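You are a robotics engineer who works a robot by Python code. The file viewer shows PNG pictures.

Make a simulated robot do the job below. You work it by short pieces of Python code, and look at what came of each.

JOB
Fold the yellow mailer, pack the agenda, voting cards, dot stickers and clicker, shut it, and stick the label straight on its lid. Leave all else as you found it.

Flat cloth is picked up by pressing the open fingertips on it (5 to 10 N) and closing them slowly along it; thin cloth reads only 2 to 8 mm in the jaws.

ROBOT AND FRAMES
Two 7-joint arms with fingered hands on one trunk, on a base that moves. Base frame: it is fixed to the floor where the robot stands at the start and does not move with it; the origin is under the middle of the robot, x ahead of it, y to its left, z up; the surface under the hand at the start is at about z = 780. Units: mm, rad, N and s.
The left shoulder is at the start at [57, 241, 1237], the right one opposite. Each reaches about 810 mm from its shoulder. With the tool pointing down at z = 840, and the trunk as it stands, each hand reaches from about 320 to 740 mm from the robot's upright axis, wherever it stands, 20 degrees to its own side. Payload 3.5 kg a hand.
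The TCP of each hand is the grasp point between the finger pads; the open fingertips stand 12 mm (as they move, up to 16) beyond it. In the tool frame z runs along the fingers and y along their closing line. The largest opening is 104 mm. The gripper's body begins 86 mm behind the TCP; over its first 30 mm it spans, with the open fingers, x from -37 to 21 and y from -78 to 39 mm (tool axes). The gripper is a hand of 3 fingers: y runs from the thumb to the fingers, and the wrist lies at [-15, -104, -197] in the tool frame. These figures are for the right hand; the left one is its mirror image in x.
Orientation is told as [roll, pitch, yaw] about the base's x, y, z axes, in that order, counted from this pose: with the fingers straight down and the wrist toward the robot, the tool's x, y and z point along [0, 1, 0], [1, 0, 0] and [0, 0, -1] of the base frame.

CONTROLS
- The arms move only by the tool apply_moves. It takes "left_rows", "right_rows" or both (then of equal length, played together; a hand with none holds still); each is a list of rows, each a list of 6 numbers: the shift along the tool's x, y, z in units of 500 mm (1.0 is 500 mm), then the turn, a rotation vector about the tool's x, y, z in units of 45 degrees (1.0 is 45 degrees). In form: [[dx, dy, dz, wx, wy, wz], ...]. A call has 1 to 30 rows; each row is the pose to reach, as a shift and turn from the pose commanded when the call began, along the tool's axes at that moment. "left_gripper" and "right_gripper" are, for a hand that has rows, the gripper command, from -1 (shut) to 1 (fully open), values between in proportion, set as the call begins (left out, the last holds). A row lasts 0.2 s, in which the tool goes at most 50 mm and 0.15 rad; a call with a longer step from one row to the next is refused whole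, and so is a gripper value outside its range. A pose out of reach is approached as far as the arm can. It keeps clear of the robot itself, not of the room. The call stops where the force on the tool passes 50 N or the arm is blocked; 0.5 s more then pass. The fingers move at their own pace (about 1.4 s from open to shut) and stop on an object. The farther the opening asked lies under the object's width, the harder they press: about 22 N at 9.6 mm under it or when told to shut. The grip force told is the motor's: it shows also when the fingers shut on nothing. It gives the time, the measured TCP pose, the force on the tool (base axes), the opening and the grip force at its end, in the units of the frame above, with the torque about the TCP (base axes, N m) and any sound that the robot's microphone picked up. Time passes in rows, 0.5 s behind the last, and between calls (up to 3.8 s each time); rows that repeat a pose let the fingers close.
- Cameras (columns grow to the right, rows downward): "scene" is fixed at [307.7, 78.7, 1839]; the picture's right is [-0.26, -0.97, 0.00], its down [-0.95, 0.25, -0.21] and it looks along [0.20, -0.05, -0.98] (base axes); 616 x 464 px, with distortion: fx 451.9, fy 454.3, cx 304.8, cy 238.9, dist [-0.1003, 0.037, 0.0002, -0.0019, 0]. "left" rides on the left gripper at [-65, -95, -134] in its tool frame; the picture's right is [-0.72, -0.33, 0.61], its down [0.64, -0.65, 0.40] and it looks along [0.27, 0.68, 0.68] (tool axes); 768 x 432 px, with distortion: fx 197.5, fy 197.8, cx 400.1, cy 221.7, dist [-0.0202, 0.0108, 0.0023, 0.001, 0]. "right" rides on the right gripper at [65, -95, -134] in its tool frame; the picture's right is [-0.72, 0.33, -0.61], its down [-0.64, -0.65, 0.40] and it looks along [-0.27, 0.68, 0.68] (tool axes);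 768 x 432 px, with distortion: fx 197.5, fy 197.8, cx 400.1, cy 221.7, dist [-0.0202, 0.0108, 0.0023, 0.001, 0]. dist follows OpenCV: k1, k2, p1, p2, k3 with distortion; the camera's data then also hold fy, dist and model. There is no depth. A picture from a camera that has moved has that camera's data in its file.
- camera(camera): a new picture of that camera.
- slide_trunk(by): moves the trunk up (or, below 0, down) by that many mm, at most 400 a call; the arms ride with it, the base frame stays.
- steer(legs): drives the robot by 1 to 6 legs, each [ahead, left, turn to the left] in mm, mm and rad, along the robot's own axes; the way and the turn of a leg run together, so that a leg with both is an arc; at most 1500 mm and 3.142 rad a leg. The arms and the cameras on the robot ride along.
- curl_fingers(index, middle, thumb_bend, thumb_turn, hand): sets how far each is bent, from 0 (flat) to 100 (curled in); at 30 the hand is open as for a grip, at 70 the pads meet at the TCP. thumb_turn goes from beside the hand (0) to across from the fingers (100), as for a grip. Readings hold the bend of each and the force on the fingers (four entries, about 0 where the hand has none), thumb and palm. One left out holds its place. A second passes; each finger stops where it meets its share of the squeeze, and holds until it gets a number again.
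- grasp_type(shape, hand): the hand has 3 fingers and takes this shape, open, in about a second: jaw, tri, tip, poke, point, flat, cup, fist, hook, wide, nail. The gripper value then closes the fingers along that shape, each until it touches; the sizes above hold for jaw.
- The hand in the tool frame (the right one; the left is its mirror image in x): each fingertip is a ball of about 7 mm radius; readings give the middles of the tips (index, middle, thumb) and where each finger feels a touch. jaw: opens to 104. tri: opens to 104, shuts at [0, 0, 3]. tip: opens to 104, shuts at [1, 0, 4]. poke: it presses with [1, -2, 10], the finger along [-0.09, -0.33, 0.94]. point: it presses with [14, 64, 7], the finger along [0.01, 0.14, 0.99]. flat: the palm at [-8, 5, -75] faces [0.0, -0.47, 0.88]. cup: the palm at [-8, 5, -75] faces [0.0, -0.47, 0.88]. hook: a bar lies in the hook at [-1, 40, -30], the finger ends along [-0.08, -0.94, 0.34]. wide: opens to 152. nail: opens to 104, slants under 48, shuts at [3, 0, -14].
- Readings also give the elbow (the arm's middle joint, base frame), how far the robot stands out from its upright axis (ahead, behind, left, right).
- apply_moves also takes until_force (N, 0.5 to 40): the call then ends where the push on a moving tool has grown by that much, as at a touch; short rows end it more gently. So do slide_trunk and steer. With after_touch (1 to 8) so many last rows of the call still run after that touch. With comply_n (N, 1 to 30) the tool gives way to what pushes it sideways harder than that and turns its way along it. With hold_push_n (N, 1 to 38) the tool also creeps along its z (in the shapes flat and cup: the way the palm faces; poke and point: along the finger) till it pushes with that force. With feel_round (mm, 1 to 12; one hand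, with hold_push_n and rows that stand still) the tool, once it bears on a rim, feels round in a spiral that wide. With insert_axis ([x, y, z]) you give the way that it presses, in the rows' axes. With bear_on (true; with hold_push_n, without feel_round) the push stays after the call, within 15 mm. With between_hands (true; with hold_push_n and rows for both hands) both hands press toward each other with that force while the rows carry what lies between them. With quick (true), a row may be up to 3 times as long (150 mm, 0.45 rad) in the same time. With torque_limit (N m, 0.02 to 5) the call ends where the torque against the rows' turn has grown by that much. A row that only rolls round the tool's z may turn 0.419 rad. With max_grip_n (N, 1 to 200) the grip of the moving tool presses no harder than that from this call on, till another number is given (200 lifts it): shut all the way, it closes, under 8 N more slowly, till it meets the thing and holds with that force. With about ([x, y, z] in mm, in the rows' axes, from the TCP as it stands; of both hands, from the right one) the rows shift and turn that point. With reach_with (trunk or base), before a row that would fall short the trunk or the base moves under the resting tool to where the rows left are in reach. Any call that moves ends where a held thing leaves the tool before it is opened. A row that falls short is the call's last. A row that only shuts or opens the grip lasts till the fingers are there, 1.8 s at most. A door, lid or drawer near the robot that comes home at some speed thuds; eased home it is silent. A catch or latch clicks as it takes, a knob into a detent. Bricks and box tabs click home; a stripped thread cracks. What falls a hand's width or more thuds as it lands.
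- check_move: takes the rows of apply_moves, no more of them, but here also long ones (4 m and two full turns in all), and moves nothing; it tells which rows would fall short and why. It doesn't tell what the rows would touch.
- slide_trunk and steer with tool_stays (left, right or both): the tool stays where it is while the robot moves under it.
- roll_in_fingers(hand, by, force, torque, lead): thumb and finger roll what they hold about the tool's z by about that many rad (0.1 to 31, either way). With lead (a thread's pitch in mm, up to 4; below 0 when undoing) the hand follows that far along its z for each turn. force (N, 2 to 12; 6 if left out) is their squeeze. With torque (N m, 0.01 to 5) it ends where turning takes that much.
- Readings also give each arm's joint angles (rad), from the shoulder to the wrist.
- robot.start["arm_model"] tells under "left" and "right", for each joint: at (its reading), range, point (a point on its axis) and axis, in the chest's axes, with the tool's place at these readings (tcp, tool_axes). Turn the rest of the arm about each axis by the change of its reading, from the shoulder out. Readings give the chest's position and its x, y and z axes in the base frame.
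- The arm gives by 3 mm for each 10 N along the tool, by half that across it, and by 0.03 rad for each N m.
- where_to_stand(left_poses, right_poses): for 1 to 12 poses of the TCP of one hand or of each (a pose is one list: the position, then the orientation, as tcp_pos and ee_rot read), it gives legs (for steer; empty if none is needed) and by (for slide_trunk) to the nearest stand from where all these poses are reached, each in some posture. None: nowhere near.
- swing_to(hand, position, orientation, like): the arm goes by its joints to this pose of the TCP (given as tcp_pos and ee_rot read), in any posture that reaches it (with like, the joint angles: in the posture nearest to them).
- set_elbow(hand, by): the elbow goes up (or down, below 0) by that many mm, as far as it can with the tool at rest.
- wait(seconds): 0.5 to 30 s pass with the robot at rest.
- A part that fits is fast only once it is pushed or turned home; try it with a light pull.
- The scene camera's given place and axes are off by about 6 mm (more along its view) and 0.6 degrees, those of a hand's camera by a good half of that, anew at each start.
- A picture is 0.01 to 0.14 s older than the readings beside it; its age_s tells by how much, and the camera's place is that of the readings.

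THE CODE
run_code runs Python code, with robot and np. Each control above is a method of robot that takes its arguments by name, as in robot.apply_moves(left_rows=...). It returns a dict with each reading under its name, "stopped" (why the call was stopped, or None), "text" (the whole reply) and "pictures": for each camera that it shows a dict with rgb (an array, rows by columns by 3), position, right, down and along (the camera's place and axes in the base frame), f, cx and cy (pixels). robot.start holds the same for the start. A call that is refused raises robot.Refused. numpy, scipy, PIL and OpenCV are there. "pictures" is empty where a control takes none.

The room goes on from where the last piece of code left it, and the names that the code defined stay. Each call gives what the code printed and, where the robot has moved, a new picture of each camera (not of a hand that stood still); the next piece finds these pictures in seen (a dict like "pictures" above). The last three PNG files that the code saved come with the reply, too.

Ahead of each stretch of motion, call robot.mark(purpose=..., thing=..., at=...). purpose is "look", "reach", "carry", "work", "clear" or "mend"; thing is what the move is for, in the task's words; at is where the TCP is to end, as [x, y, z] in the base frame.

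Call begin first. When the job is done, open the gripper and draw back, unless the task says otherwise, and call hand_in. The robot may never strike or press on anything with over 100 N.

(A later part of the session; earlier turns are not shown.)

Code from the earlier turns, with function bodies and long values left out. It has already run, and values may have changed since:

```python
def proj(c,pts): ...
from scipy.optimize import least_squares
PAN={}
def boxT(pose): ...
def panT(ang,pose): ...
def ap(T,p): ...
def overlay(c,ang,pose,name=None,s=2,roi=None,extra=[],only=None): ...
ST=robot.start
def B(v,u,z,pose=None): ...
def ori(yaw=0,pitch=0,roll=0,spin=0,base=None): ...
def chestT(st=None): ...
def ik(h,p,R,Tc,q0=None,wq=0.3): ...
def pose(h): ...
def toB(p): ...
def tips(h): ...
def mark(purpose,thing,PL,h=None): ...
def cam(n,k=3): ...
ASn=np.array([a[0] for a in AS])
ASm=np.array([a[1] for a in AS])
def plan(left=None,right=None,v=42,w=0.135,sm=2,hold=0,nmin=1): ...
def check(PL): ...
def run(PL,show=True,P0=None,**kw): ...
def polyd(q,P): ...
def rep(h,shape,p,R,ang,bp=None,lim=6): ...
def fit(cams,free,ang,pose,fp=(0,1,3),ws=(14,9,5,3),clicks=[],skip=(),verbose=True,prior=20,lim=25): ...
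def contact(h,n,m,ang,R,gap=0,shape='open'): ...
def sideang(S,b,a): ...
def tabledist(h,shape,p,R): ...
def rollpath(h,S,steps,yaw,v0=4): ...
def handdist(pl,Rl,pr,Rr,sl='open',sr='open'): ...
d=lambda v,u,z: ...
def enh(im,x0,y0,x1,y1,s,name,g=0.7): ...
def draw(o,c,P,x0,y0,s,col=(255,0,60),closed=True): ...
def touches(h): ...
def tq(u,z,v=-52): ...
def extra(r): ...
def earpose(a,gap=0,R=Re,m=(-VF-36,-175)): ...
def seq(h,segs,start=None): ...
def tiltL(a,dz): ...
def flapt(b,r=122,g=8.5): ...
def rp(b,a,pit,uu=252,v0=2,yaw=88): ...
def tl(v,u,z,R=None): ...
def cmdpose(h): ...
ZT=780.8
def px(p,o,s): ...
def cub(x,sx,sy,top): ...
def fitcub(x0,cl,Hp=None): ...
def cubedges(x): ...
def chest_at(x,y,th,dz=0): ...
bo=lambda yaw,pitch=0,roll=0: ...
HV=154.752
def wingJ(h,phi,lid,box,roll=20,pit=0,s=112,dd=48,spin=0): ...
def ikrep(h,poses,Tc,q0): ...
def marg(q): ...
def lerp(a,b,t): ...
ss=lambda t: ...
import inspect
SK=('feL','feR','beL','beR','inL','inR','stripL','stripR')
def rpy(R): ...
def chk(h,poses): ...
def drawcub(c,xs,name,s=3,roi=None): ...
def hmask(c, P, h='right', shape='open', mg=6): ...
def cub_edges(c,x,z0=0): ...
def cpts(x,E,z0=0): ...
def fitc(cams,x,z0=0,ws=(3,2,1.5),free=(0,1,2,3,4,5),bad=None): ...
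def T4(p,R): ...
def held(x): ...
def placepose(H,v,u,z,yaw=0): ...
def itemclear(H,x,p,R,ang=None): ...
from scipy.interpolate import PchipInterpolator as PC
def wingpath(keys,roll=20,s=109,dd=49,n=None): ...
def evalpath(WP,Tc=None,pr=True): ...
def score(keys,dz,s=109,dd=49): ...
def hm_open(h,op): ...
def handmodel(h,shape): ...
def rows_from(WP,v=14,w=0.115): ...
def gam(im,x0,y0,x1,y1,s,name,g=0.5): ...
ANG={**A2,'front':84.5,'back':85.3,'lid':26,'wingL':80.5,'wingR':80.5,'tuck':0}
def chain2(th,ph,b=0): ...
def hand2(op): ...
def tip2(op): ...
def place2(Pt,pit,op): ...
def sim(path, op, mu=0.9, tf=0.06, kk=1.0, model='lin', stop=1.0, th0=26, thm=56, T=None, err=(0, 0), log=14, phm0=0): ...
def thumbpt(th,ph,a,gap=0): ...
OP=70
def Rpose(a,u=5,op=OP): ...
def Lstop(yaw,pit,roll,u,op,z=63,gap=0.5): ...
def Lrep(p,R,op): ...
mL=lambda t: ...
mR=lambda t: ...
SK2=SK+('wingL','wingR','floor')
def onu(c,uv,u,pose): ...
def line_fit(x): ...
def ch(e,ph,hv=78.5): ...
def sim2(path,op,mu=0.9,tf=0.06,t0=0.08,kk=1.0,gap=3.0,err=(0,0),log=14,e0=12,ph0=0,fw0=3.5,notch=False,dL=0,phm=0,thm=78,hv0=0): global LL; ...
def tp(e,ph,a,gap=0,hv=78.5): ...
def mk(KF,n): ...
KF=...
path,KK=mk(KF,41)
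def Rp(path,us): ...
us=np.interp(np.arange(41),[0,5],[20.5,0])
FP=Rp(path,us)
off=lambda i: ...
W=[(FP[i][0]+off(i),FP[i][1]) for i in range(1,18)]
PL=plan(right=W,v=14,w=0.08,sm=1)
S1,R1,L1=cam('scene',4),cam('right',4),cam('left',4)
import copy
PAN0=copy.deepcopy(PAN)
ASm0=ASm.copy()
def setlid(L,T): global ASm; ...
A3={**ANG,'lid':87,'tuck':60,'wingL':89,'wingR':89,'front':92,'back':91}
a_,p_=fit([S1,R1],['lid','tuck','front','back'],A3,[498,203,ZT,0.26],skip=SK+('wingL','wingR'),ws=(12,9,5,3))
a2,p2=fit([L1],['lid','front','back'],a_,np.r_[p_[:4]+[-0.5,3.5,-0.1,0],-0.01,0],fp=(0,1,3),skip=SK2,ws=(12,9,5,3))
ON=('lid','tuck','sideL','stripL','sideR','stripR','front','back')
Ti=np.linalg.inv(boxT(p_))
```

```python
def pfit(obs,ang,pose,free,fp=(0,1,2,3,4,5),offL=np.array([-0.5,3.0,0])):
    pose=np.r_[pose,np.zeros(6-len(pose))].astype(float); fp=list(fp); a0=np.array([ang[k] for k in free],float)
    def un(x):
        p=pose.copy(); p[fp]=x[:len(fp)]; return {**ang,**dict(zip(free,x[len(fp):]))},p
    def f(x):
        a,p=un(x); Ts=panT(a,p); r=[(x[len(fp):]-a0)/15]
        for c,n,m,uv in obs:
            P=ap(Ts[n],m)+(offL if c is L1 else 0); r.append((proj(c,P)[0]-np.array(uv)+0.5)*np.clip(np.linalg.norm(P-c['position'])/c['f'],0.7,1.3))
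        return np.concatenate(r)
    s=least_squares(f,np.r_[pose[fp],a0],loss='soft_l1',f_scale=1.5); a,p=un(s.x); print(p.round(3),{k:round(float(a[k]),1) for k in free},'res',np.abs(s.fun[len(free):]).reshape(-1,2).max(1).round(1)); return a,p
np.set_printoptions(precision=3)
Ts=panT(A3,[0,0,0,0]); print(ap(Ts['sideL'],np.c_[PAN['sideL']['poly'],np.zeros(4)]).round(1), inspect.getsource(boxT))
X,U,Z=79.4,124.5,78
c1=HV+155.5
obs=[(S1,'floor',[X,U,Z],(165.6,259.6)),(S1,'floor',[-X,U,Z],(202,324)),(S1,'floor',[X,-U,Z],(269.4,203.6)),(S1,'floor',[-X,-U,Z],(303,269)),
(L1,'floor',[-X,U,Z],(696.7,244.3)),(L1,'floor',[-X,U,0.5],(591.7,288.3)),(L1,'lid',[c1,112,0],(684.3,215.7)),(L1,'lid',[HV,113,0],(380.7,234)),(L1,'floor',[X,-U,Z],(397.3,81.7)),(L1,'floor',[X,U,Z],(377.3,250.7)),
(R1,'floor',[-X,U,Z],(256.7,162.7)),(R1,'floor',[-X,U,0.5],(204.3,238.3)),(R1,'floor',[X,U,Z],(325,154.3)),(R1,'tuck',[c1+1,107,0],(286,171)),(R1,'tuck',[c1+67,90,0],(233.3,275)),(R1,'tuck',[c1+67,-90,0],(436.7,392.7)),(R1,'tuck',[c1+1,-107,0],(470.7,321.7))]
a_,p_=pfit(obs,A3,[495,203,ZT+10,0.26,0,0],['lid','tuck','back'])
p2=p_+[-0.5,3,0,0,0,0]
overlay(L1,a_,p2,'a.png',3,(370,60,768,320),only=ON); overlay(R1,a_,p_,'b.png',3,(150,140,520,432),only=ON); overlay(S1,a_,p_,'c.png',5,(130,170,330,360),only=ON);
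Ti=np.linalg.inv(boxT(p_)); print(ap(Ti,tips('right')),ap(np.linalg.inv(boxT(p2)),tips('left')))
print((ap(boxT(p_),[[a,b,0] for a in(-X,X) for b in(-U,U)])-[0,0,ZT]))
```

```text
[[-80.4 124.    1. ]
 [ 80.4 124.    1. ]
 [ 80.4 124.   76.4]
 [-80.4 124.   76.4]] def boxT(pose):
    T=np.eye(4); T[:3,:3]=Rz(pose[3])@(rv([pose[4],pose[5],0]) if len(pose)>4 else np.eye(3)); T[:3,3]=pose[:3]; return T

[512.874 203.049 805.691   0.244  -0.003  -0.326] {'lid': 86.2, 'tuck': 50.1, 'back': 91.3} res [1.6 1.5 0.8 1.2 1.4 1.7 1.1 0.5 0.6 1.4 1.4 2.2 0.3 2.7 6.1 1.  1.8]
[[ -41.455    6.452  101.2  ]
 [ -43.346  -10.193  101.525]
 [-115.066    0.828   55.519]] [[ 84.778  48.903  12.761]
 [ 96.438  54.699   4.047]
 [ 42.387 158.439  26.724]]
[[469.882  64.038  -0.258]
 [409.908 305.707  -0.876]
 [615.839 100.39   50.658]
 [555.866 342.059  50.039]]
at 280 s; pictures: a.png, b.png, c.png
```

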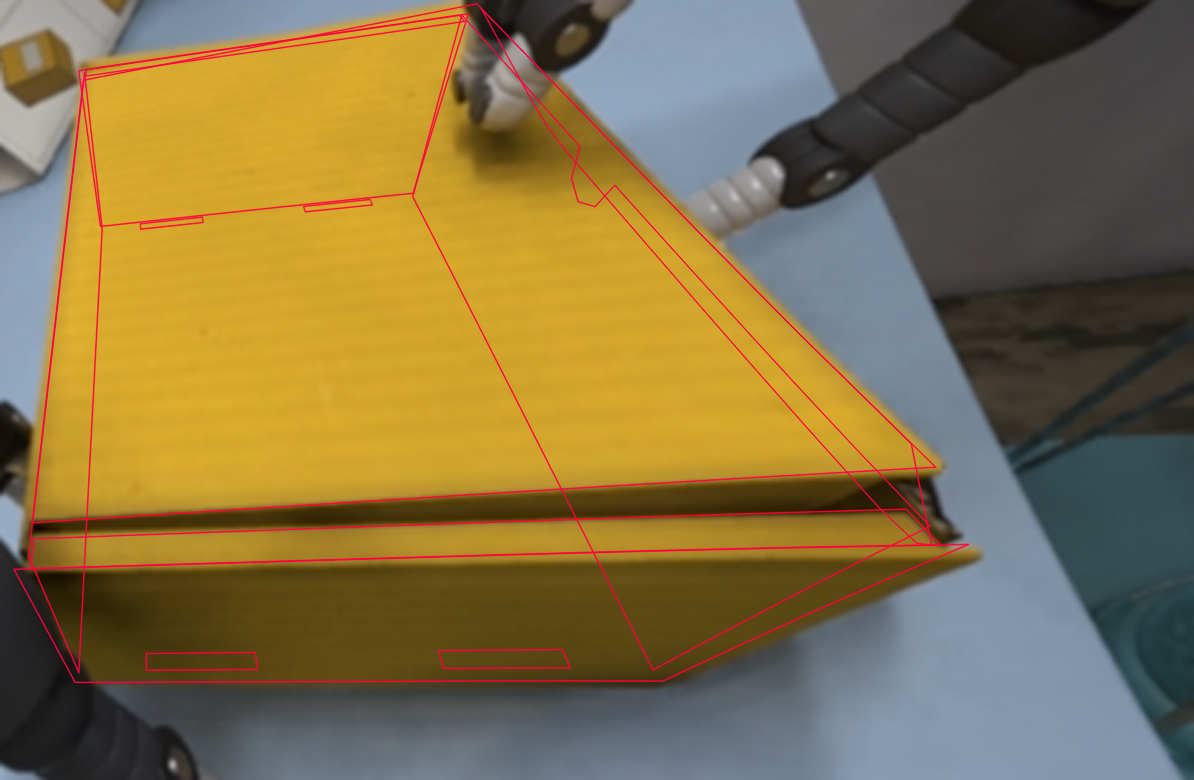

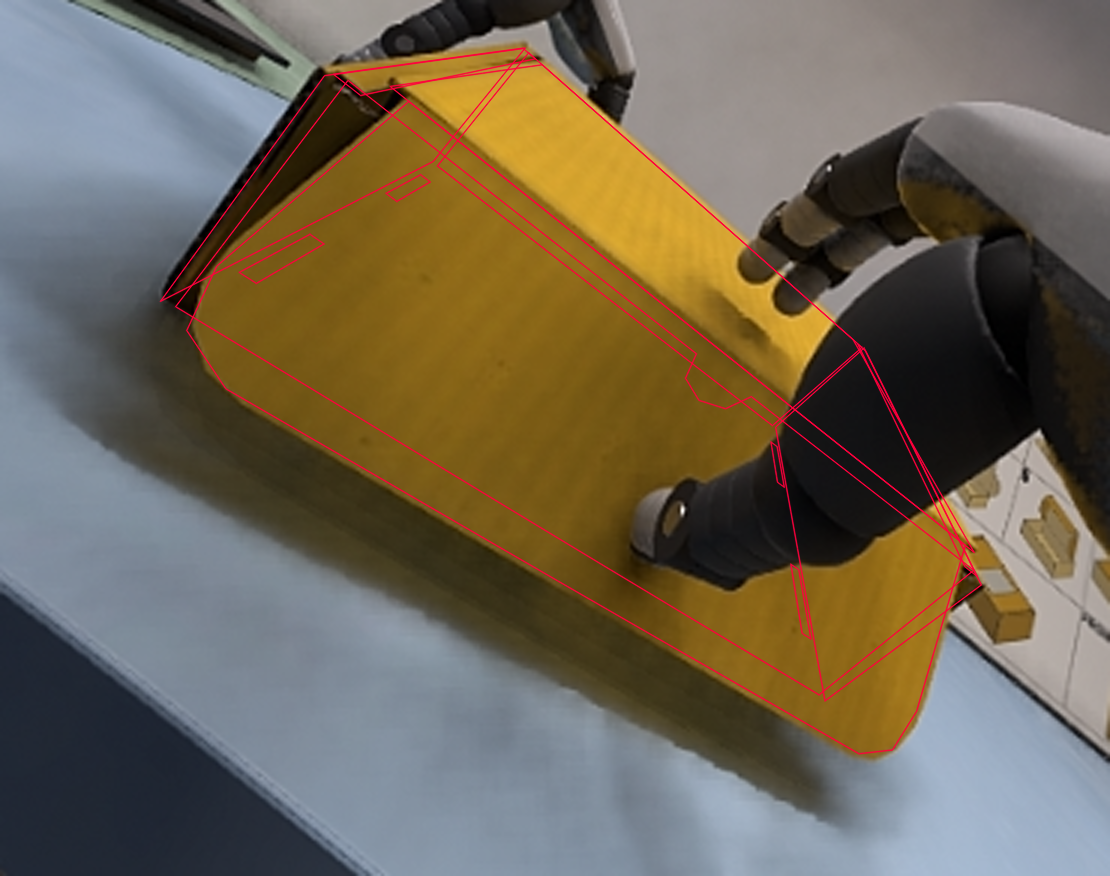

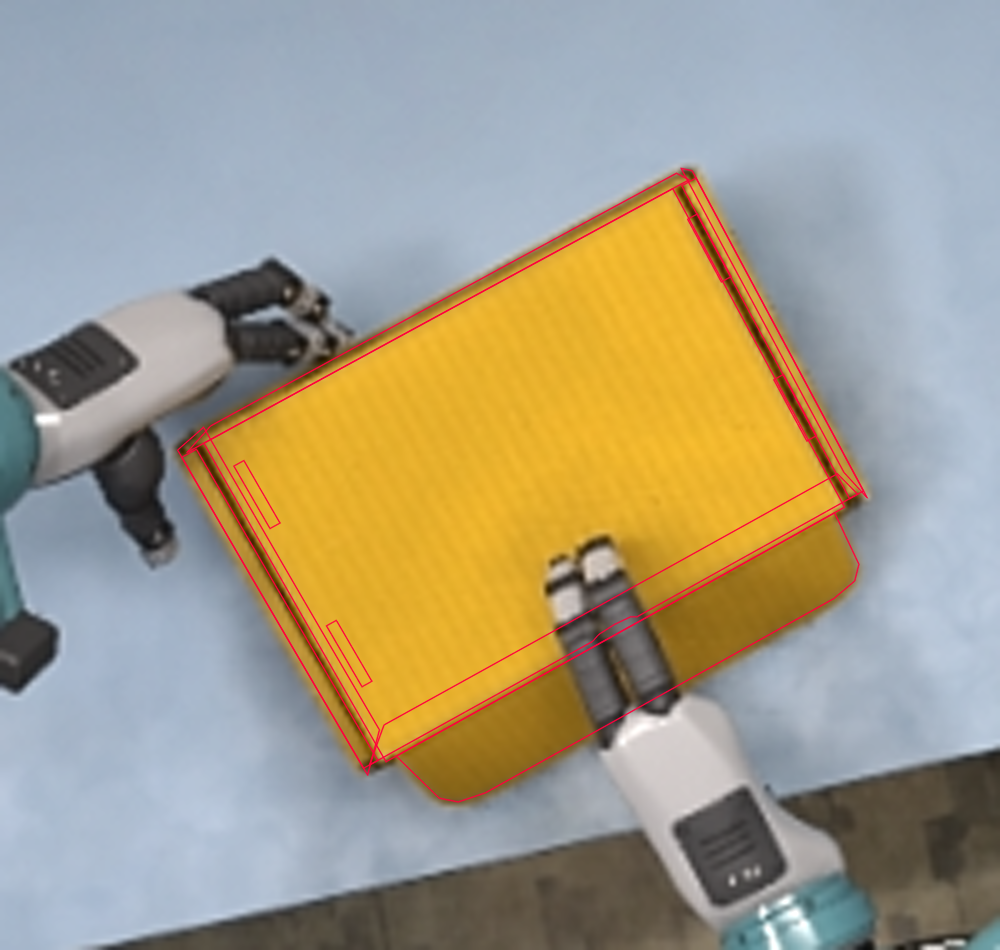

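```python
piv=ap(boxT(p_),[-79.4,0,0]); yawb=p_[3]; tilt=-p_[5]
BOXn=np.r_[piv[:2]+79.4*np.array([np.cos(yawb),np.sin(yawb)]),ZT,yawb]; print(BOXn)
BOX=BOXn.copy(); ANG={**A3,'lid':86,'tuck':66,'back':90.5}
offL=np.array([-0.5,3.0,0])
pl,Rl=pose('left'); it=np.array(ST['left_fingertips'][0]); print(it,toB(pl+Rl@it-offL),toB(tips('right')[2]))
Tc=chestT(); qL=np.array(ST['left_joint angles'])
tgt=B(84.8,48.9,15.5)
S,N=handmodel('left',104)
for yaw,pit,roll in[(-66,0,-12),(-66,0,-10),(-75,0,-8),(-82,0,-5),(-82,-6,-5),(-88,0,-3),(-75,-8,-8),(-80,-10,-6)]:
    R=ori(yaw,pit,roll); p=tgt+d(1.6,0,0)-R@it; Wp=p+S[:,:3]@R.T; o={}
    for e in(3,30):
        Ts=panT({**ANG,'lid':89.5-e},BOX)
        for n in('lid','back','stripL','sideL','wingL'):
            dd_=polyd(PAN[n]['poly'],ap(np.linalg.inv(Ts[n]),Wp))-S[:,3]
            for k in('index','palm','thumb','cam'):
                m=(N==k)&((Wp[:,2]>ZT+55)|(k!='index')); v=dd_[m].min()
                if v<o.get((k,e),(25,))[0]: o[(k,e)]=(round(float(v),1),n)
    q,e_,el,wr=ik('left',p+offL,R,Tc,qL); print(yaw,pit,roll,o,'table',round((Wp[:,2]-S[:,3]).min()-ZT,1),round(e_,1),q.round(2))
```

```text
[516.95  204.028 780.8     0.244]
[-5.  58.8  2.4] [72.039 49.002 64.039] [-130.983    0.952   40.583]
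-66 0 -12 {('index', 3): (-3.4, 'back'), ('palm', 3): (9.4, 'lid'), ('thumb', 3): (-0.1, 'stripL'), ('index', 30): (-3.4, 'back'), ('palm', 30): (9.0, 'lid'), ('thumb', 30): (-0.1, 'stripL')} table 3.6 3.7 [ 1.33  0.07 -1.96  0.2  -0.48  1.02  1.87]
-66 0 -10 {('index', 3): (-5.3, 'back'), ('palm', 3): (9.2, 'back'), ('thumb', 3): (-0.6, 'sideL'), ('index', 30): (-5.3, 'back'), ('palm', 30): (8.1, 'lid'), ('thumb', 30): (-0.6, 'sideL')} table 4.1 0.1 [ 1.31  0.12 -1.67  0.31 -0.81  0.98  1.94]
-75 0 -8 {('index', 3): (-4.5, 'back'), ('palm', 3): (10.4, 'back'), ('thumb', 3): (1.4, 'sideL'), ('index', 30): (-4.5, 'back'), ('palm', 30): (10.0, 'lid'), ('thumb', 30): (1.4, 'sideL')} table 4.7 12.0 [ 1.35  0.05 -2.12  0.2  -0.33  1.03  1.71]
-82 0 -5 {('index', 3): (-5.5, 'lid'), ('palm', 3): (10.7, 'lid'), ('thumb', 3): (2.0, 'sideL'), ('index', 30): (-5.5, 'lid'), ('palm', 30): (10.3, 'lid'), ('thumb', 30): (2.0, 'sideL')} table 5.5 18.3 [ 1.36  0.05 -2.12  0.2  -0.35  1.04  1.59]
-82 -6 -5 {('index', 3): (-4.4, 'back'), ('palm', 3): (14.2, 'back'), ('thumb', 3): (0.6, 'sideL'), ('index', 30): (-4.4, 'back'), ('palm', 30): (13.7, 'lid'), ('thumb', 30): (0.6, 'sideL')} table 5.5 17.8 [ 1.39  0.01 -2.15  0.2  -0.45  1.05  1.7 ]
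-88 0 -3 {('index', 3): (-5.8, 'back'), ('palm', 3): (11.1, 'lid'), ('thumb', 3): (3.5, 'sideL'), ('index', 30): (-5.8, 'back'), ('palm', 30): (10.8, 'lid'), ('thumb', 30): (3.5, 'sideL')} table 6.1 24.8 [ 1.37  0.04 -2.18  0.2  -0.3   1.06  1.49]
-75 -8 -8 {('index', 3): (-2.1, 'back'), ('palm', 3): (15.2, 'lid'), ('thumb', 3): (0.5, 'sideL'), ('index', 30): (-2.1, 'back'), ('palm', 30): (15.0, 'lid'), ('thumb', 30): (0.5, 'sideL')} table 4.7 13.5 [ 1.4   0.01 -2.16  0.2  -0.47  1.05  1.86]
-80 -10 -6 {('index', 3): (-3.1, 'back'), ('palm', 3): (16.1, 'lid'), ('thumb', 3): (0.2, 'sideL'), ('index', 30): (-3.1, 'back'), ('palm', 30): (15.8, 'lid'), ('thumb', 30): (0.2, 'sideL')} table 5.3 17.5 [ 1.41 -0.01 -2.18  0.2  -0.49  1.06  1.8 ]
at 280 s; pictures: none, as the robot has not moved
```

```python
SH=-24; BOX0=BOXn.copy(); BOX=np.r_[B(SH,0,0)[:2],ZT,yawb]
RLf=ori(-73,0,-12.5)
def loc2w(v,u,z,t,sh):
    a=v+79.4; return B(-79.4+sh+a*np.cos(t)-z*np.sin(t),u,a*np.sin(t)+z*np.cos(t),BOX0)
plc,Rlc=cmdpose('left'); prc,Rrc=cmdpose('right'); tt_=np.r_[0,tip2(OP)]
WL=[];WR=[]
L0=loc2w(84.8,48.9,12.8,tilt,0); T0=loc2w(-115.07,0.8,55.5,tilt,0)
for s in np.linspace(0,1,21)[1:]:
    t=tilt*(1-s)-0.004*s
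    RL=lerp((plc,Rlc),(plc,RLf),s)[1]; WL.append((plc+Rlc@it+loc2w(84.8,48.9,12.8+2.4*s,t,SH*s)-L0-RL@it,RL))
    RR=lerp((prc,Rrc),(prc,ori(0,55)),s)[1]; WR.append((prc+Rrc@tt_+loc2w(-115.07+7*s,0.8,55.5-5*s,t,SH*s)-T0-RR@tt_,RR))
PL=plan(left=WL,right=WR,v=7.5,w=0.05,sm=0); print(check(PL))
p,R=PL['left'][-1]; p=p+(pl-plc)-offL
print(toB(p+R@it),rep('left',104,p,R,{**ANG,'lid':60},BOX,12),ik('left',p+offL,R,Tc,qL)[:2])
print(toB(PL['right'][-1][0]+PL['right'][-1][1]@tt_), WL[-1][0]-plc, WR[-1][0]-prc)
```

```text
9 rows; every row is in reach
[84.502 48.879 13.664] {'floor/index': 5.0, 'back/index': -3.8, 'back/middle': 11.9, 'back/thumb': 4.5, 'back/palm': 9.0, 'lid/index': -2.5, 'lid/thumb': 9.4, 'lid/palm': 9.0, 'beL/thumb': 5.1, 'sideL/thumb': 1.0, 'stripL/thumb': 1.0, 'inL/thumb': 7.6, 'wingL/thumb': 9.4, 'table/index': 6.3, 'table/middle': 1.6, 'table/thumb': 5.5} (array([ 1.315,  0.074, -1.848,  0.204, -0.597,  1.107,  1.794]), np.float64(2.423639564582395))
[-104.637    2.77    50.428] [ -4.646   0.761 -50.275] [-2.766  0.096 10.644]
at 280 s; pictures: scene
```

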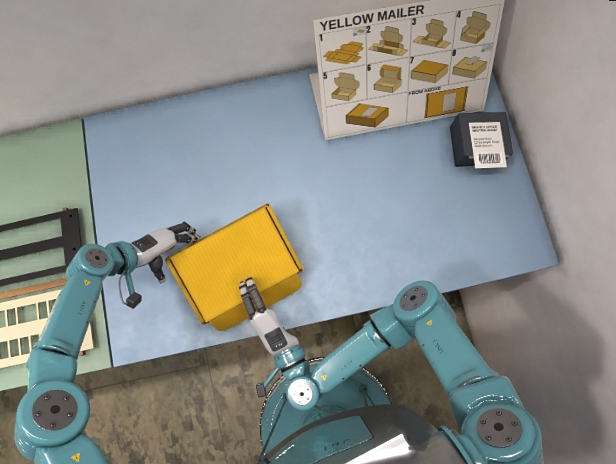

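```python
SH=-33; BOX=np.r_[B(SH,0,0,BOX0)[:2],ZT,yawb]; RLf=ori(-70,0,-13)
WL=[];WR=[]
for s in np.linspace(0,1,21)[1:]:
    t=tilt*(1-s)
    RL=lerp((plc,Rlc),(plc,RLf),s)[1]; WL.append((plc+Rlc@it+loc2w(84.8,48.9,12.8+2.4*s,t,SH*s)-L0-RL@it,RL))
    RR=lerp((prc,Rrc),(prc,ori(0,55)),s)[1]; WR.append((prc+Rrc@tt_+loc2w(-115.07+7*s,0.8,55.5-5*s,t,SH*s)-T0-RR@tt_,RR))
PL=plan(left=WL,right=WR,v=7.5,w=0.05,sm=0); c_=check(PL); print(c_)
if 'every row' in c_:
    mark('mend','yellow mailer',PL,'left')
    r=run(PL)
    print([toB(t).round(1).tolist() for t in tips('right')],[toB(t-offL).round(1).tolist() for t in tips('left')],ST.get('right_touch'),ST.get('left_touch'))
    S1,R1,L1=cam('scene',4),cam('right',4),cam('left',4)
    overlay(L1,ANG,BOX+[-0.5,3,0,0],'a.png',2,(300,0,768,380),only=ON); overlay(R1,ANG,BOX,'b.png',3,(150,140,520,432),only=ON); overlay(S1,ANG,BOX,'c.png',5,(130,170,330,360),only=ON);
```

```text
9 rows; every row is in reach
t 281.9 stopped: None {}
  l box [ 69.5 111.3  16.2] rot [-0.22 -0.   -0.96] F [5.0, 2.4, -1.2] T [0.03, 0.07, 0.34] open 99.0 grip 0.0 ff [5.7, 0.1, 0.1, 0.0, 0.1, 0.1] q [ 1.46  0.25 -2.19  0.68 -0.3   0.82  1.88]
  r box [-85.3   1.3  85.7] rot [-0.02 -0.95  0.26] F [-3.8, -3.7, 0.3] T [-0.16, 0.24, 0.07] open 70.6 grip 0.1 ff [0.1, 0.0, 0.0, 0.1, 5.3, 0.1] q [ 0.78  0.29 -1.85  1.81 -1.   -1.71  1.76]
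[[-57.0, 7.6, 117.9], [-58.3, -9.1, 117.6], [-108.5, 0.9, 49.1]] [[83.3, 50.9, 15.2], [99.1, 56.2, 10.3], [47.2, 163.4, 14.5]] [None, None, [4.0, -48.6, 10.9]] [[-12.1, 56.4, 4.0], None, None]
at 282 s; pictures: scene, right, left, a.png, b.png, c.png
```

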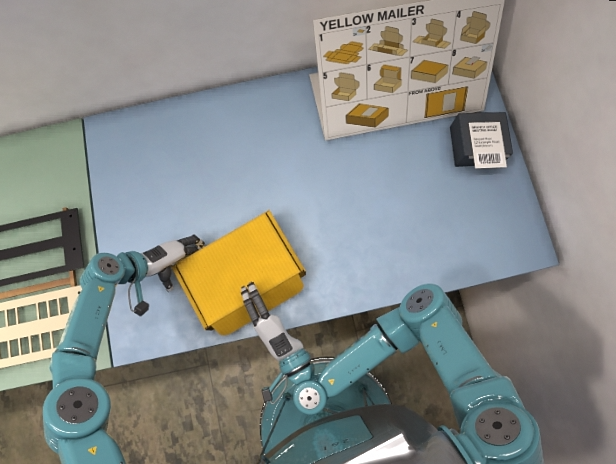

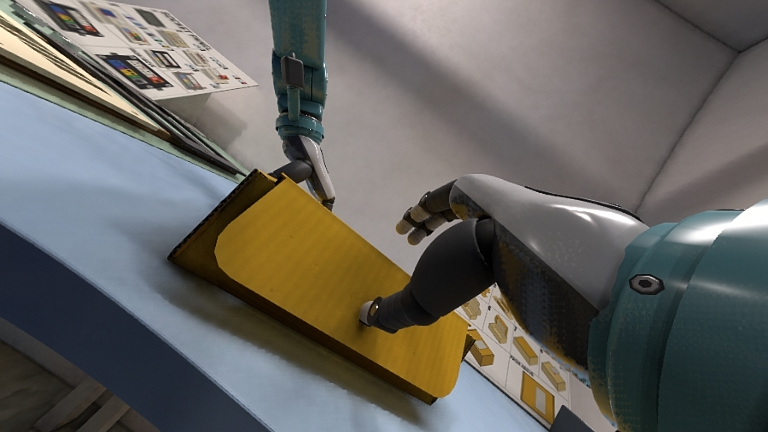

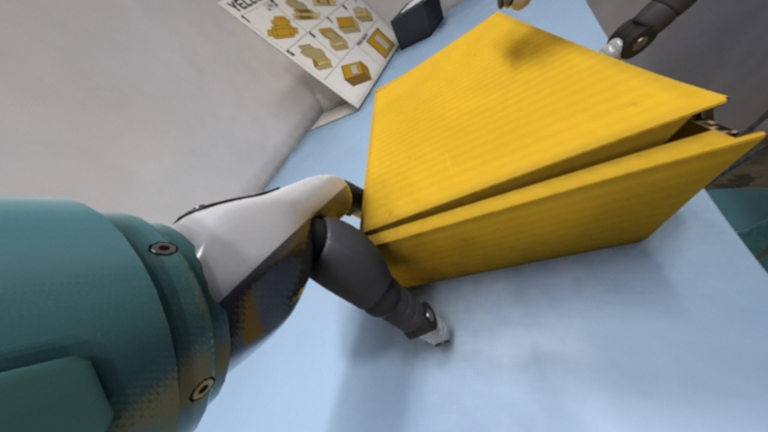

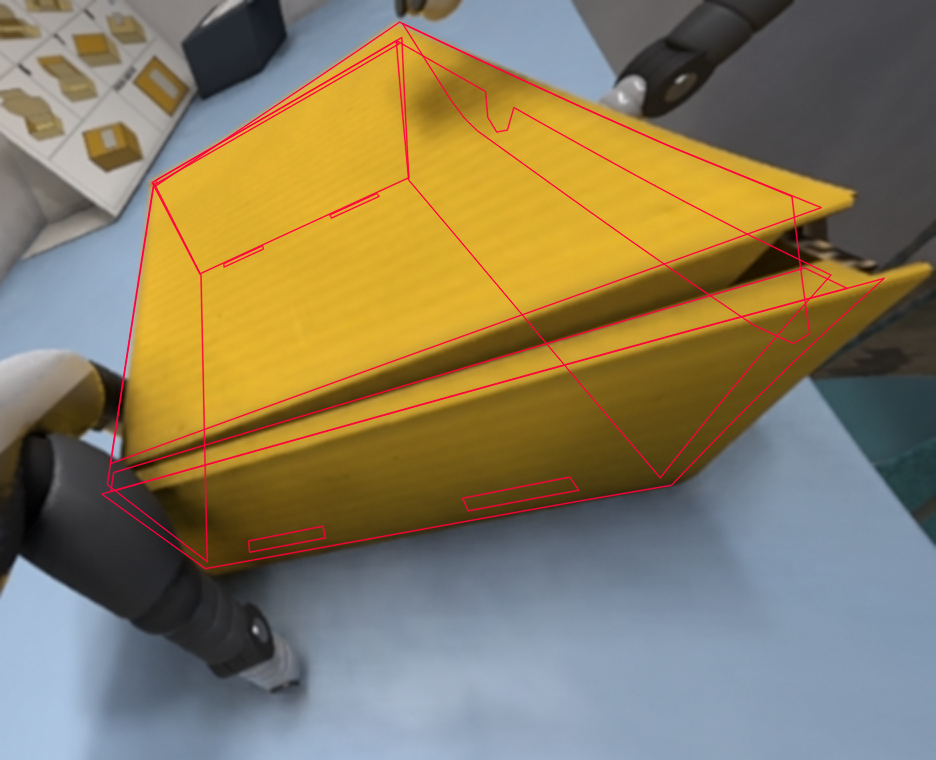

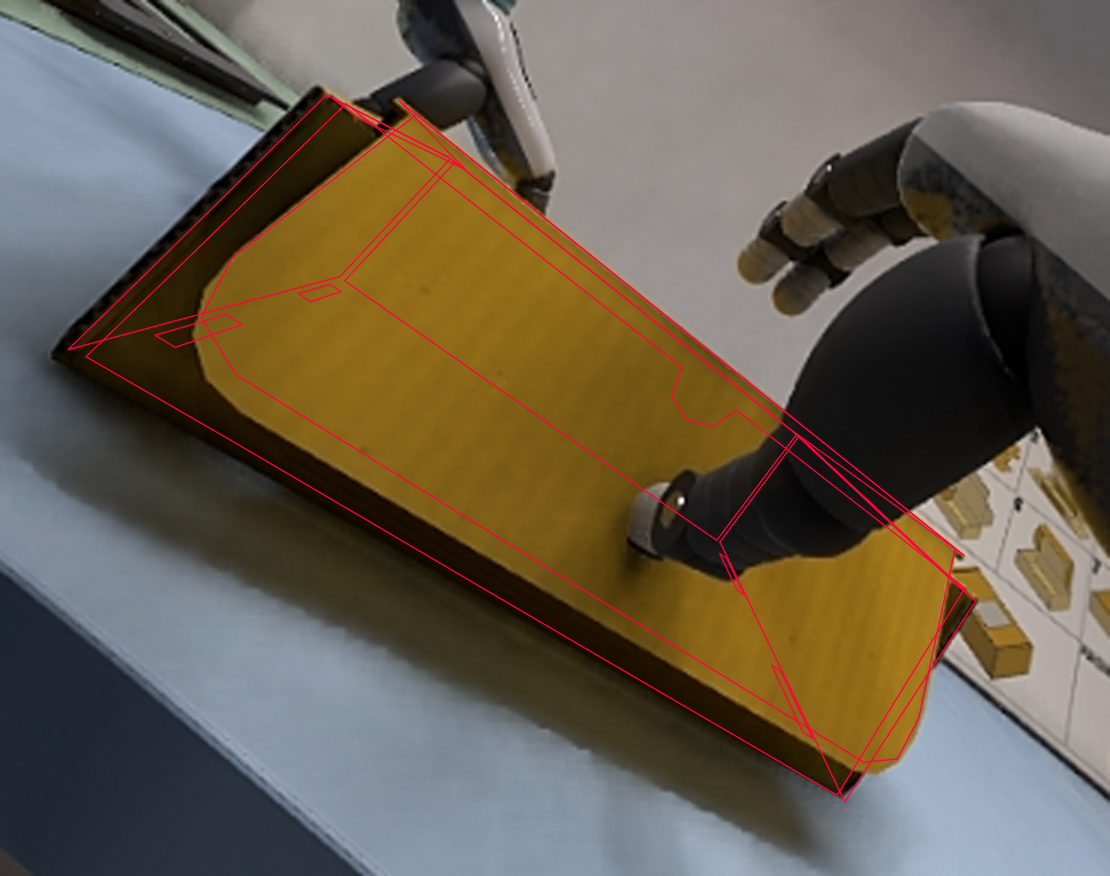

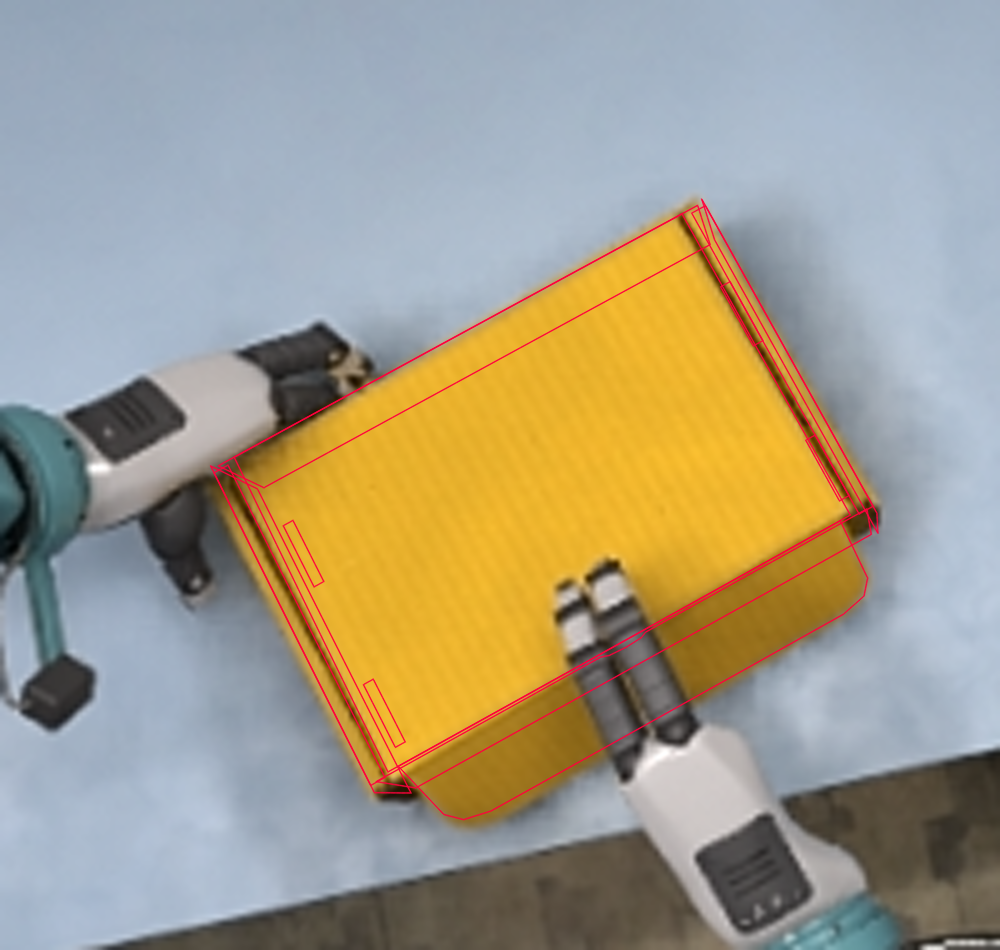

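```python
obs=[(S1,'floor',[-X,U,Z],(204.4,328.4)),(S1,'floor',[X,-U,Z],(269.6,209.6)),(S1,'floor',[-X,-U,Z],(306,270.4)),
(L1,'floor',[-X,U,Z],(766.5,133)),(L1,'floor',[-X,U,0.5],(645,240)),(L1,'lid',[c1,112,0],(727.5,98.5)),(L1,'floor',[X,-U,Z],(376.5,90)),(L1,'lid',[c1,-112,0],(500,11.5)),(L1,'floor',[X,U,0.5],(405,287)),
(R1,'floor',[-X,U,Z],(256,169.3)),(R1,'floor',[-X,U,0.5],(167.3,258.3)),(R1,'tuck',[c1+1,107,0],(285,177.3)),(R1,'tuck',[c1+67,90,0],(231.7,277.7)),(R1,'tuck',[c1+67,-90,0],(438.3,396.7)),(R1,'floor',[-X,-U,0.5],(432.7,405))]
a_,p_=pfit(obs,ANG,BOX,['lid','tuck','back'])
Ti=np.linalg.inv(boxT(p_)); print(ap(Ti,tips('right')),ap(Ti,tips('left')-offL))
Ts=panT(a_,p_); print('hinge',ap(Ti,ap(Ts['lid'],[HV,0,1])),'crease',ap(Ti,ap(Ts['lid'],[c1,0,1])),'tip',ap(Ti,ap(Ts['tuck'],[c1+67,0,1])))
p,R=pose('right'); print('contact',ap(Ti,p+R@ST['right_touch'][2]), 'in tuck frame',ap(np.linalg.inv(Ts['tuck']),p+R@ST['right_touch'][2])-[c1,0,0],ap(np.linalg.inv(Ts['tuck']),tips('right')[2])-[c1,0,0])
```

```text
[483.299 195.951 781.016   0.265  -0.006   0.004] {'lid': 86.1, 'tuck': 66.8, 'back': 91.2} res [2.  0.3 0.8 1.2 2.3 0.3 2.  0.7 3.5 1.7 0.2 2.9 4.9 0.2 1. ]
[[ -55.713    7.797  117.453]
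 [ -57.342   -8.874  117.07 ]
 [-107.022    2.64    48.473]] [[ 85.954  48.706  15.673]
 [101.839  53.712  10.806]
 [ 52.211 161.94   15.42 ]]
hinge [77.726  0.    76.374] crease [-77.606   0.     83.597] tip [-106.885   -0.      23.333]
contact [-103.322    6.54    39.245] in tuck frame [51.13   6.54  -2.749] [ 44.447   2.64  -10.109]
at 282 s; pictures: none, as the robot has not moved
```

```python
BOX=np.r_[p_[:2],ZT,p_[3]]; ANG=a_
def tq(e,ph,a,off,hv=77.7):
    H,C,Tp,l,t,nl,nt=ch(e,ph,hv); return C+[0,0.9]+a*t+off*nt
prc,Rrc=cmdpose('right'); T0=toB(prc+Rrc@tt_); Tm=toB(tips('right')[2]); print(T0,Tm,tq(2.7,66.8,44.4,11.1))
KF=np.array([(2.7,66.8,44.4,11.1,55,77.7),(6,76,43.6,10.9,55,78),(13,87,43,10.6,55,78.5),(22,96.5,42.5,10.4,53,79.5),(30,104,42,10.2,51,80.5),(29,111.5,41,9.8,50,81),(19.5,109,40.5,9.6,50,80)],float)
KK=PC(np.arange(len(KF)),KF)(np.linspace(0,len(KF)-1,37)); Pm=np.array([tq(*k[:4],k[5]) for k in KK]); dcm=T0[[0,2]]-Pm[0]; print(dcm)
def Rq(i,u=None):
    R=lerp((0,Rrc),(0,ori(0,KK[i,4])),min(1,i/8))[1]; a=Pm[i]+dcm; return B(a[0],T0[1] if u is None else u,a[1])-R@tt_,R
print(Pm[::3].round(0).tolist())
PL=plan(right=[Rq(i) for i in range(1,15)],v=8,w=0.05,sm=0); print(check(PL),KK[14])
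mark('work','yellow mailer',PL)
r=run(PL)
print([toB(t).round(1).tolist() for t in tips('right')],Pm[14],ST.get('right_touch'),ST.get('left_touch'))
S1,R1,L1=cam('scene',4),cam('right',4),cam('left',4)
An={**ANG,'lid':88.8-KK[14,0],'tuck':KK[14,1]}
overlay(L1,An,BOX+[-0.5,3,0,0],'a.png',2,(300,0,768,380),only=ON); overlay(R1,An,BOX,'b.png',3,(100,140,520,432),only=ON);
```

```text
[-103.157    4.704   50.314] [-106.82     2.923   49.117] [-107.006   48.633]
[3.849 1.681]
[[-107.0, 49.0], [-104.0, 51.0], [-102.0, 55.0], [-99.0, 63.0], [-95.0, 73.0], [-91.0, 85.0], [-86.0, 96.0], [-80.0, 110.0], [-76.0, 117.0], [-72.0, 115.0], [-70.0, 112.0], [-72.0, 104.0], [-77.0, 88.0]]
7 rows; every row is in reach [15.873 90.352 42.827 10.527 54.63  78.784]
t 283.8 stopped: None {}
  l box [ 72.3 108.   15.5] rot [-0.22 -0.   -0.97] F [4.1, 1.0, -1.0] T [0.07, 0.06, 0.25] open 97.9 grip 0.0 ff [5.0, 0.1, 0.0, 0.0, 0.1, 0.1] q [ 1.46  0.25 -2.19  0.68 -0.29  0.82  1.88]
  r box [-67.3   3.2 118.7] rot [-0.   -0.94  0.27] F [-4.9, -0.8, 2.1] T [0.01, 0.26, -0.01] open 68.4 grip 0.1 ff [0.0, 0.0, 0.0, 0.0, 5.6, 0.0] q [ 0.83  0.32 -1.8   1.91 -0.95 -1.68  1.69]
[[-38.9, 9.3, 150.8], [-40.2, -7.4, 150.4], [-87.3, 3.3, 84.7]] [-92.39   80.481] [None, None, [3.7, -45.5, 12.6]] [[-12.9, 47.8, -11.2], None, None]
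at 284 s; pictures: scene, right, a.png, b.png
```

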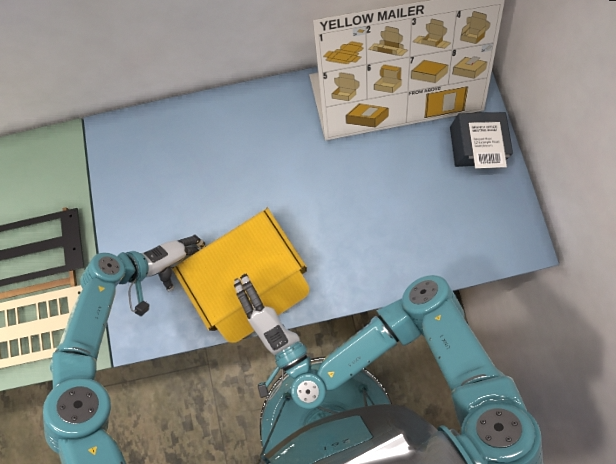

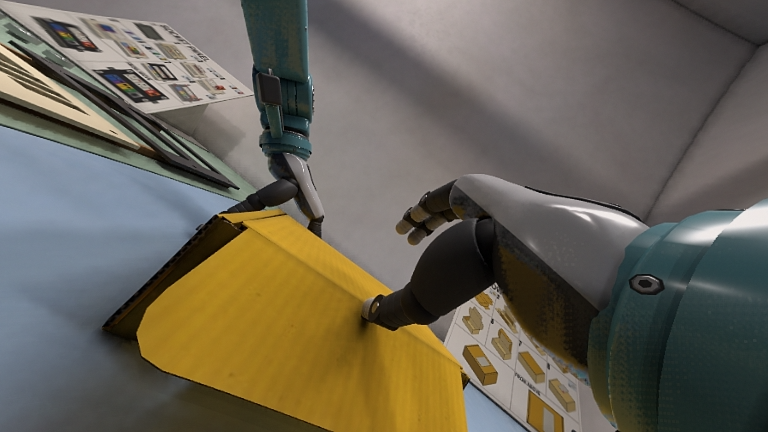

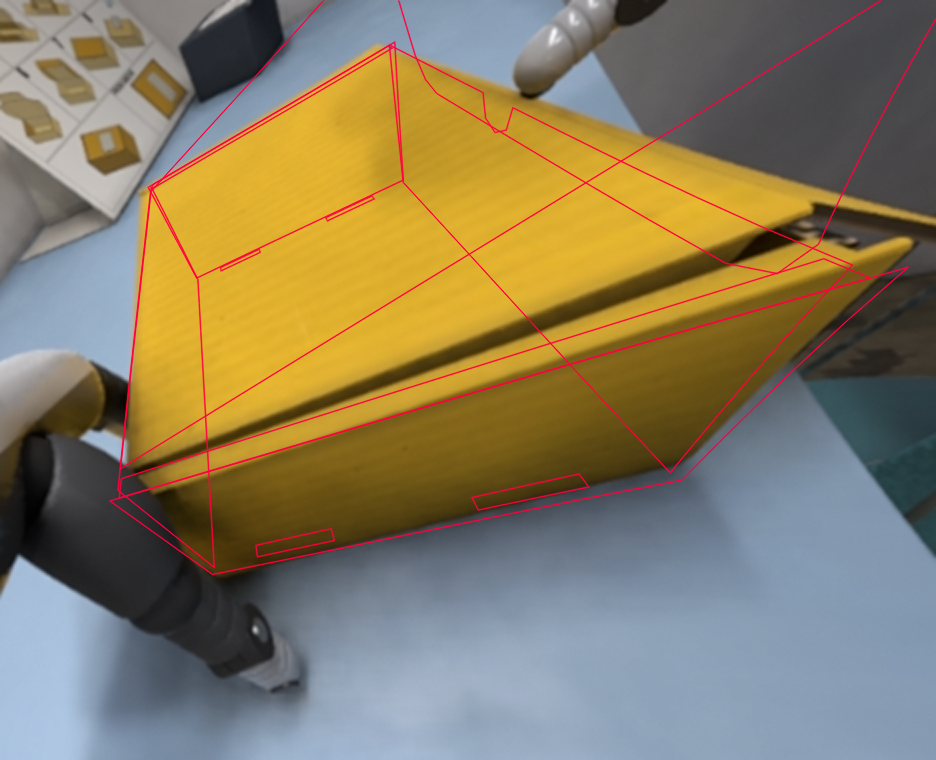

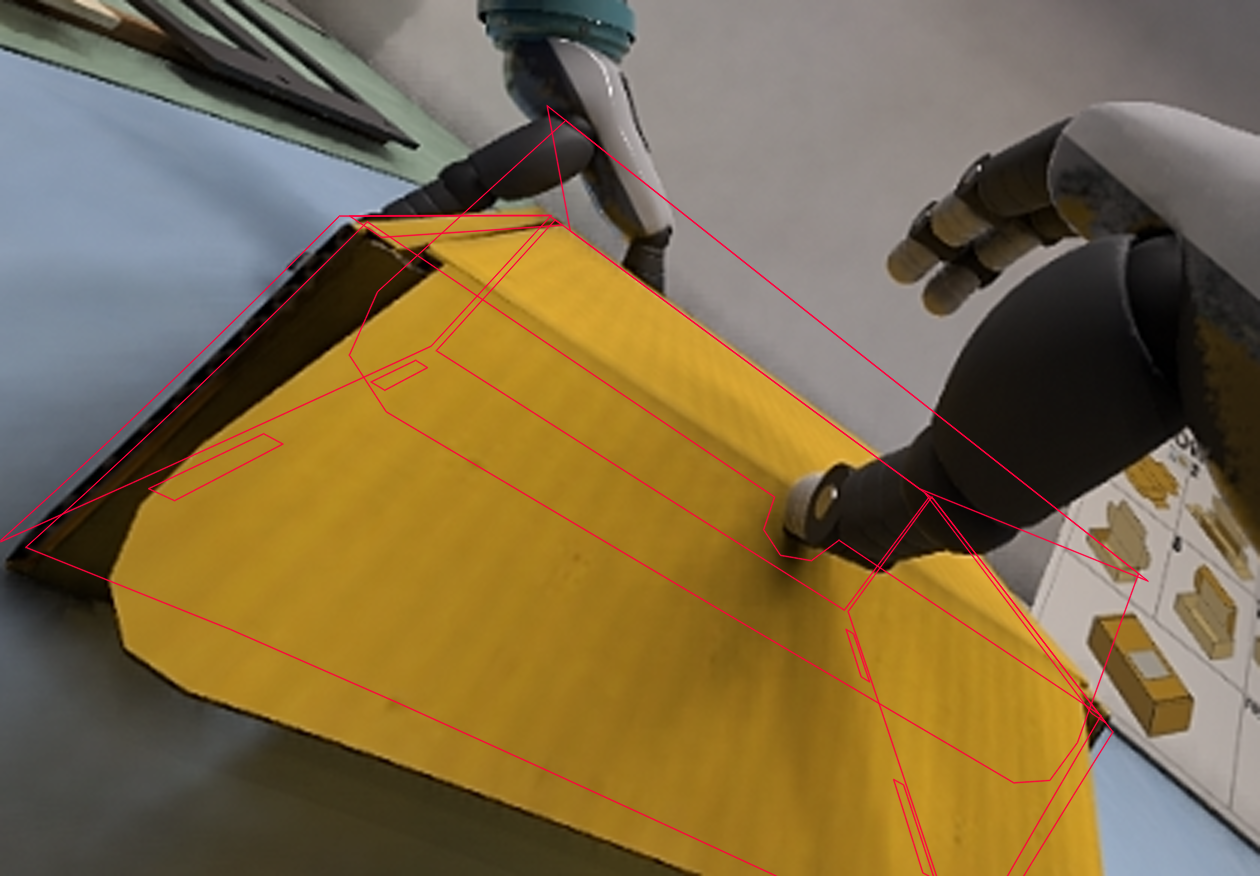

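```python
OP=104; tt_=np.r_[0,tip2(OP)]
def Rp2(v,z,pit,u=3,op=None):
    R=ori(0,pit); return B(v,u,z)-R@np.r_[0,tip2(op or OP)],R
# the opening grows during the first rows, so the first waypoints allow for that
W=[Rp2(-104,125,46,3,98),Rp2(-124,158,34,5),Rp2(-148,152,24,8)]
PL=plan(right=W,v=16,w=0.08); print(check(PL),[toB(p+R@tt_).round(0).tolist() for p,R in PL['right']])
mark('mend','yellow mailer',PL)
r=run(PL,right_gripper=2*OP/152-1)
print([toB(t).round(1).tolist() for t in tips('right')],ST['right_fingertips'])
S1,R1,L1=cam('scene',4),cam('right',4),cam('left',4)
```

```text
10 rows; every row is in reach [[-99.0, 4.0, 76.0], [-101.0, 4.0, 89.0], [-104.0, 4.0, 106.0], [-108.0, 3.0, 122.0], [-114.0, 4.0, 137.0], [-120.0, 5.0, 148.0], [-128.0, 5.0, 155.0], [-137.0, 7.0, 155.0], [-145.0, 8.0, 153.0], [-148.0, 8.0, 152.0]]
t 286.6 stopped: None {}
  l box [ 70.7 107.3  15.2] rot [-0.22 -0.   -0.98] F [-0.4, -0.3, -0.3] T [0.0, -0.01, 0.01] open 96.4 grip 0.1 ff [0.0, 0.0, 0.0, 0.0, 0.0, 0.0] q [ 1.46  0.24 -2.19  0.67 -0.3   0.83  1.87]
  r box [-94.4   7.5 178.5] rot [ 0.   -0.42  0.26] F [0.1, -1.4, -0.4] T [-0.01, 0.01, -0.01] open 101.0 grip 0.1 ff [0.0, 0.0, 0.0, 0.1, 0.0, 0.0] q [ 0.92  0.27 -1.43  2.27 -0.23 -1.9   1.31]
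[[-41.4, 12.8, 198.6], [-39.3, -3.8, 199.0], [-147.9, 7.3, 152.1]] [[5.5, 56.6, 3.2], [-11.1, 58.8, 3.7], [-0.3, -59.6, 2.4]]
at 288 s; pictures: scene, right
```

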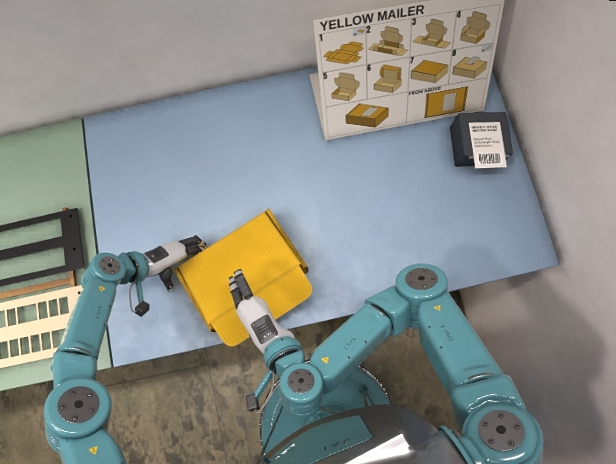

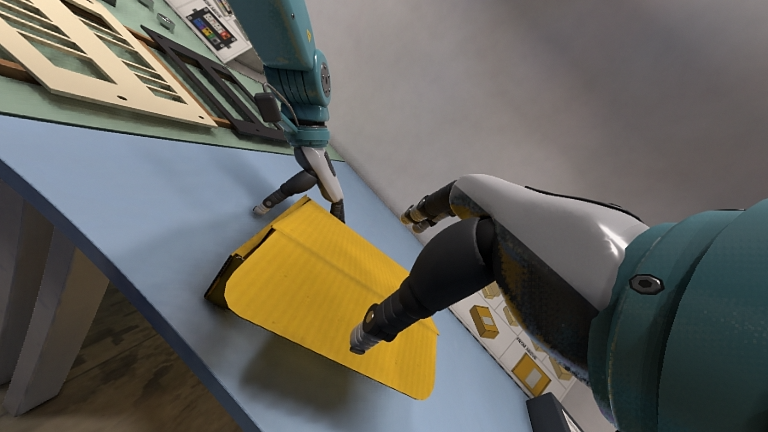

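```python
S1,R1,L1=cam('scene',6),cam('right',6),cam('left',6)
gam(L1['rgb'],300,0,768,330,2.5,'a.png',0.8); gam(R1['rgb'],180,180,470,420,4,'b.png',0.7); gam(S1['rgb'],140,190,330,360,6,'c.png',0.9)
```

```text
at 292 s; pictures: a.png, b.png, c.png
```

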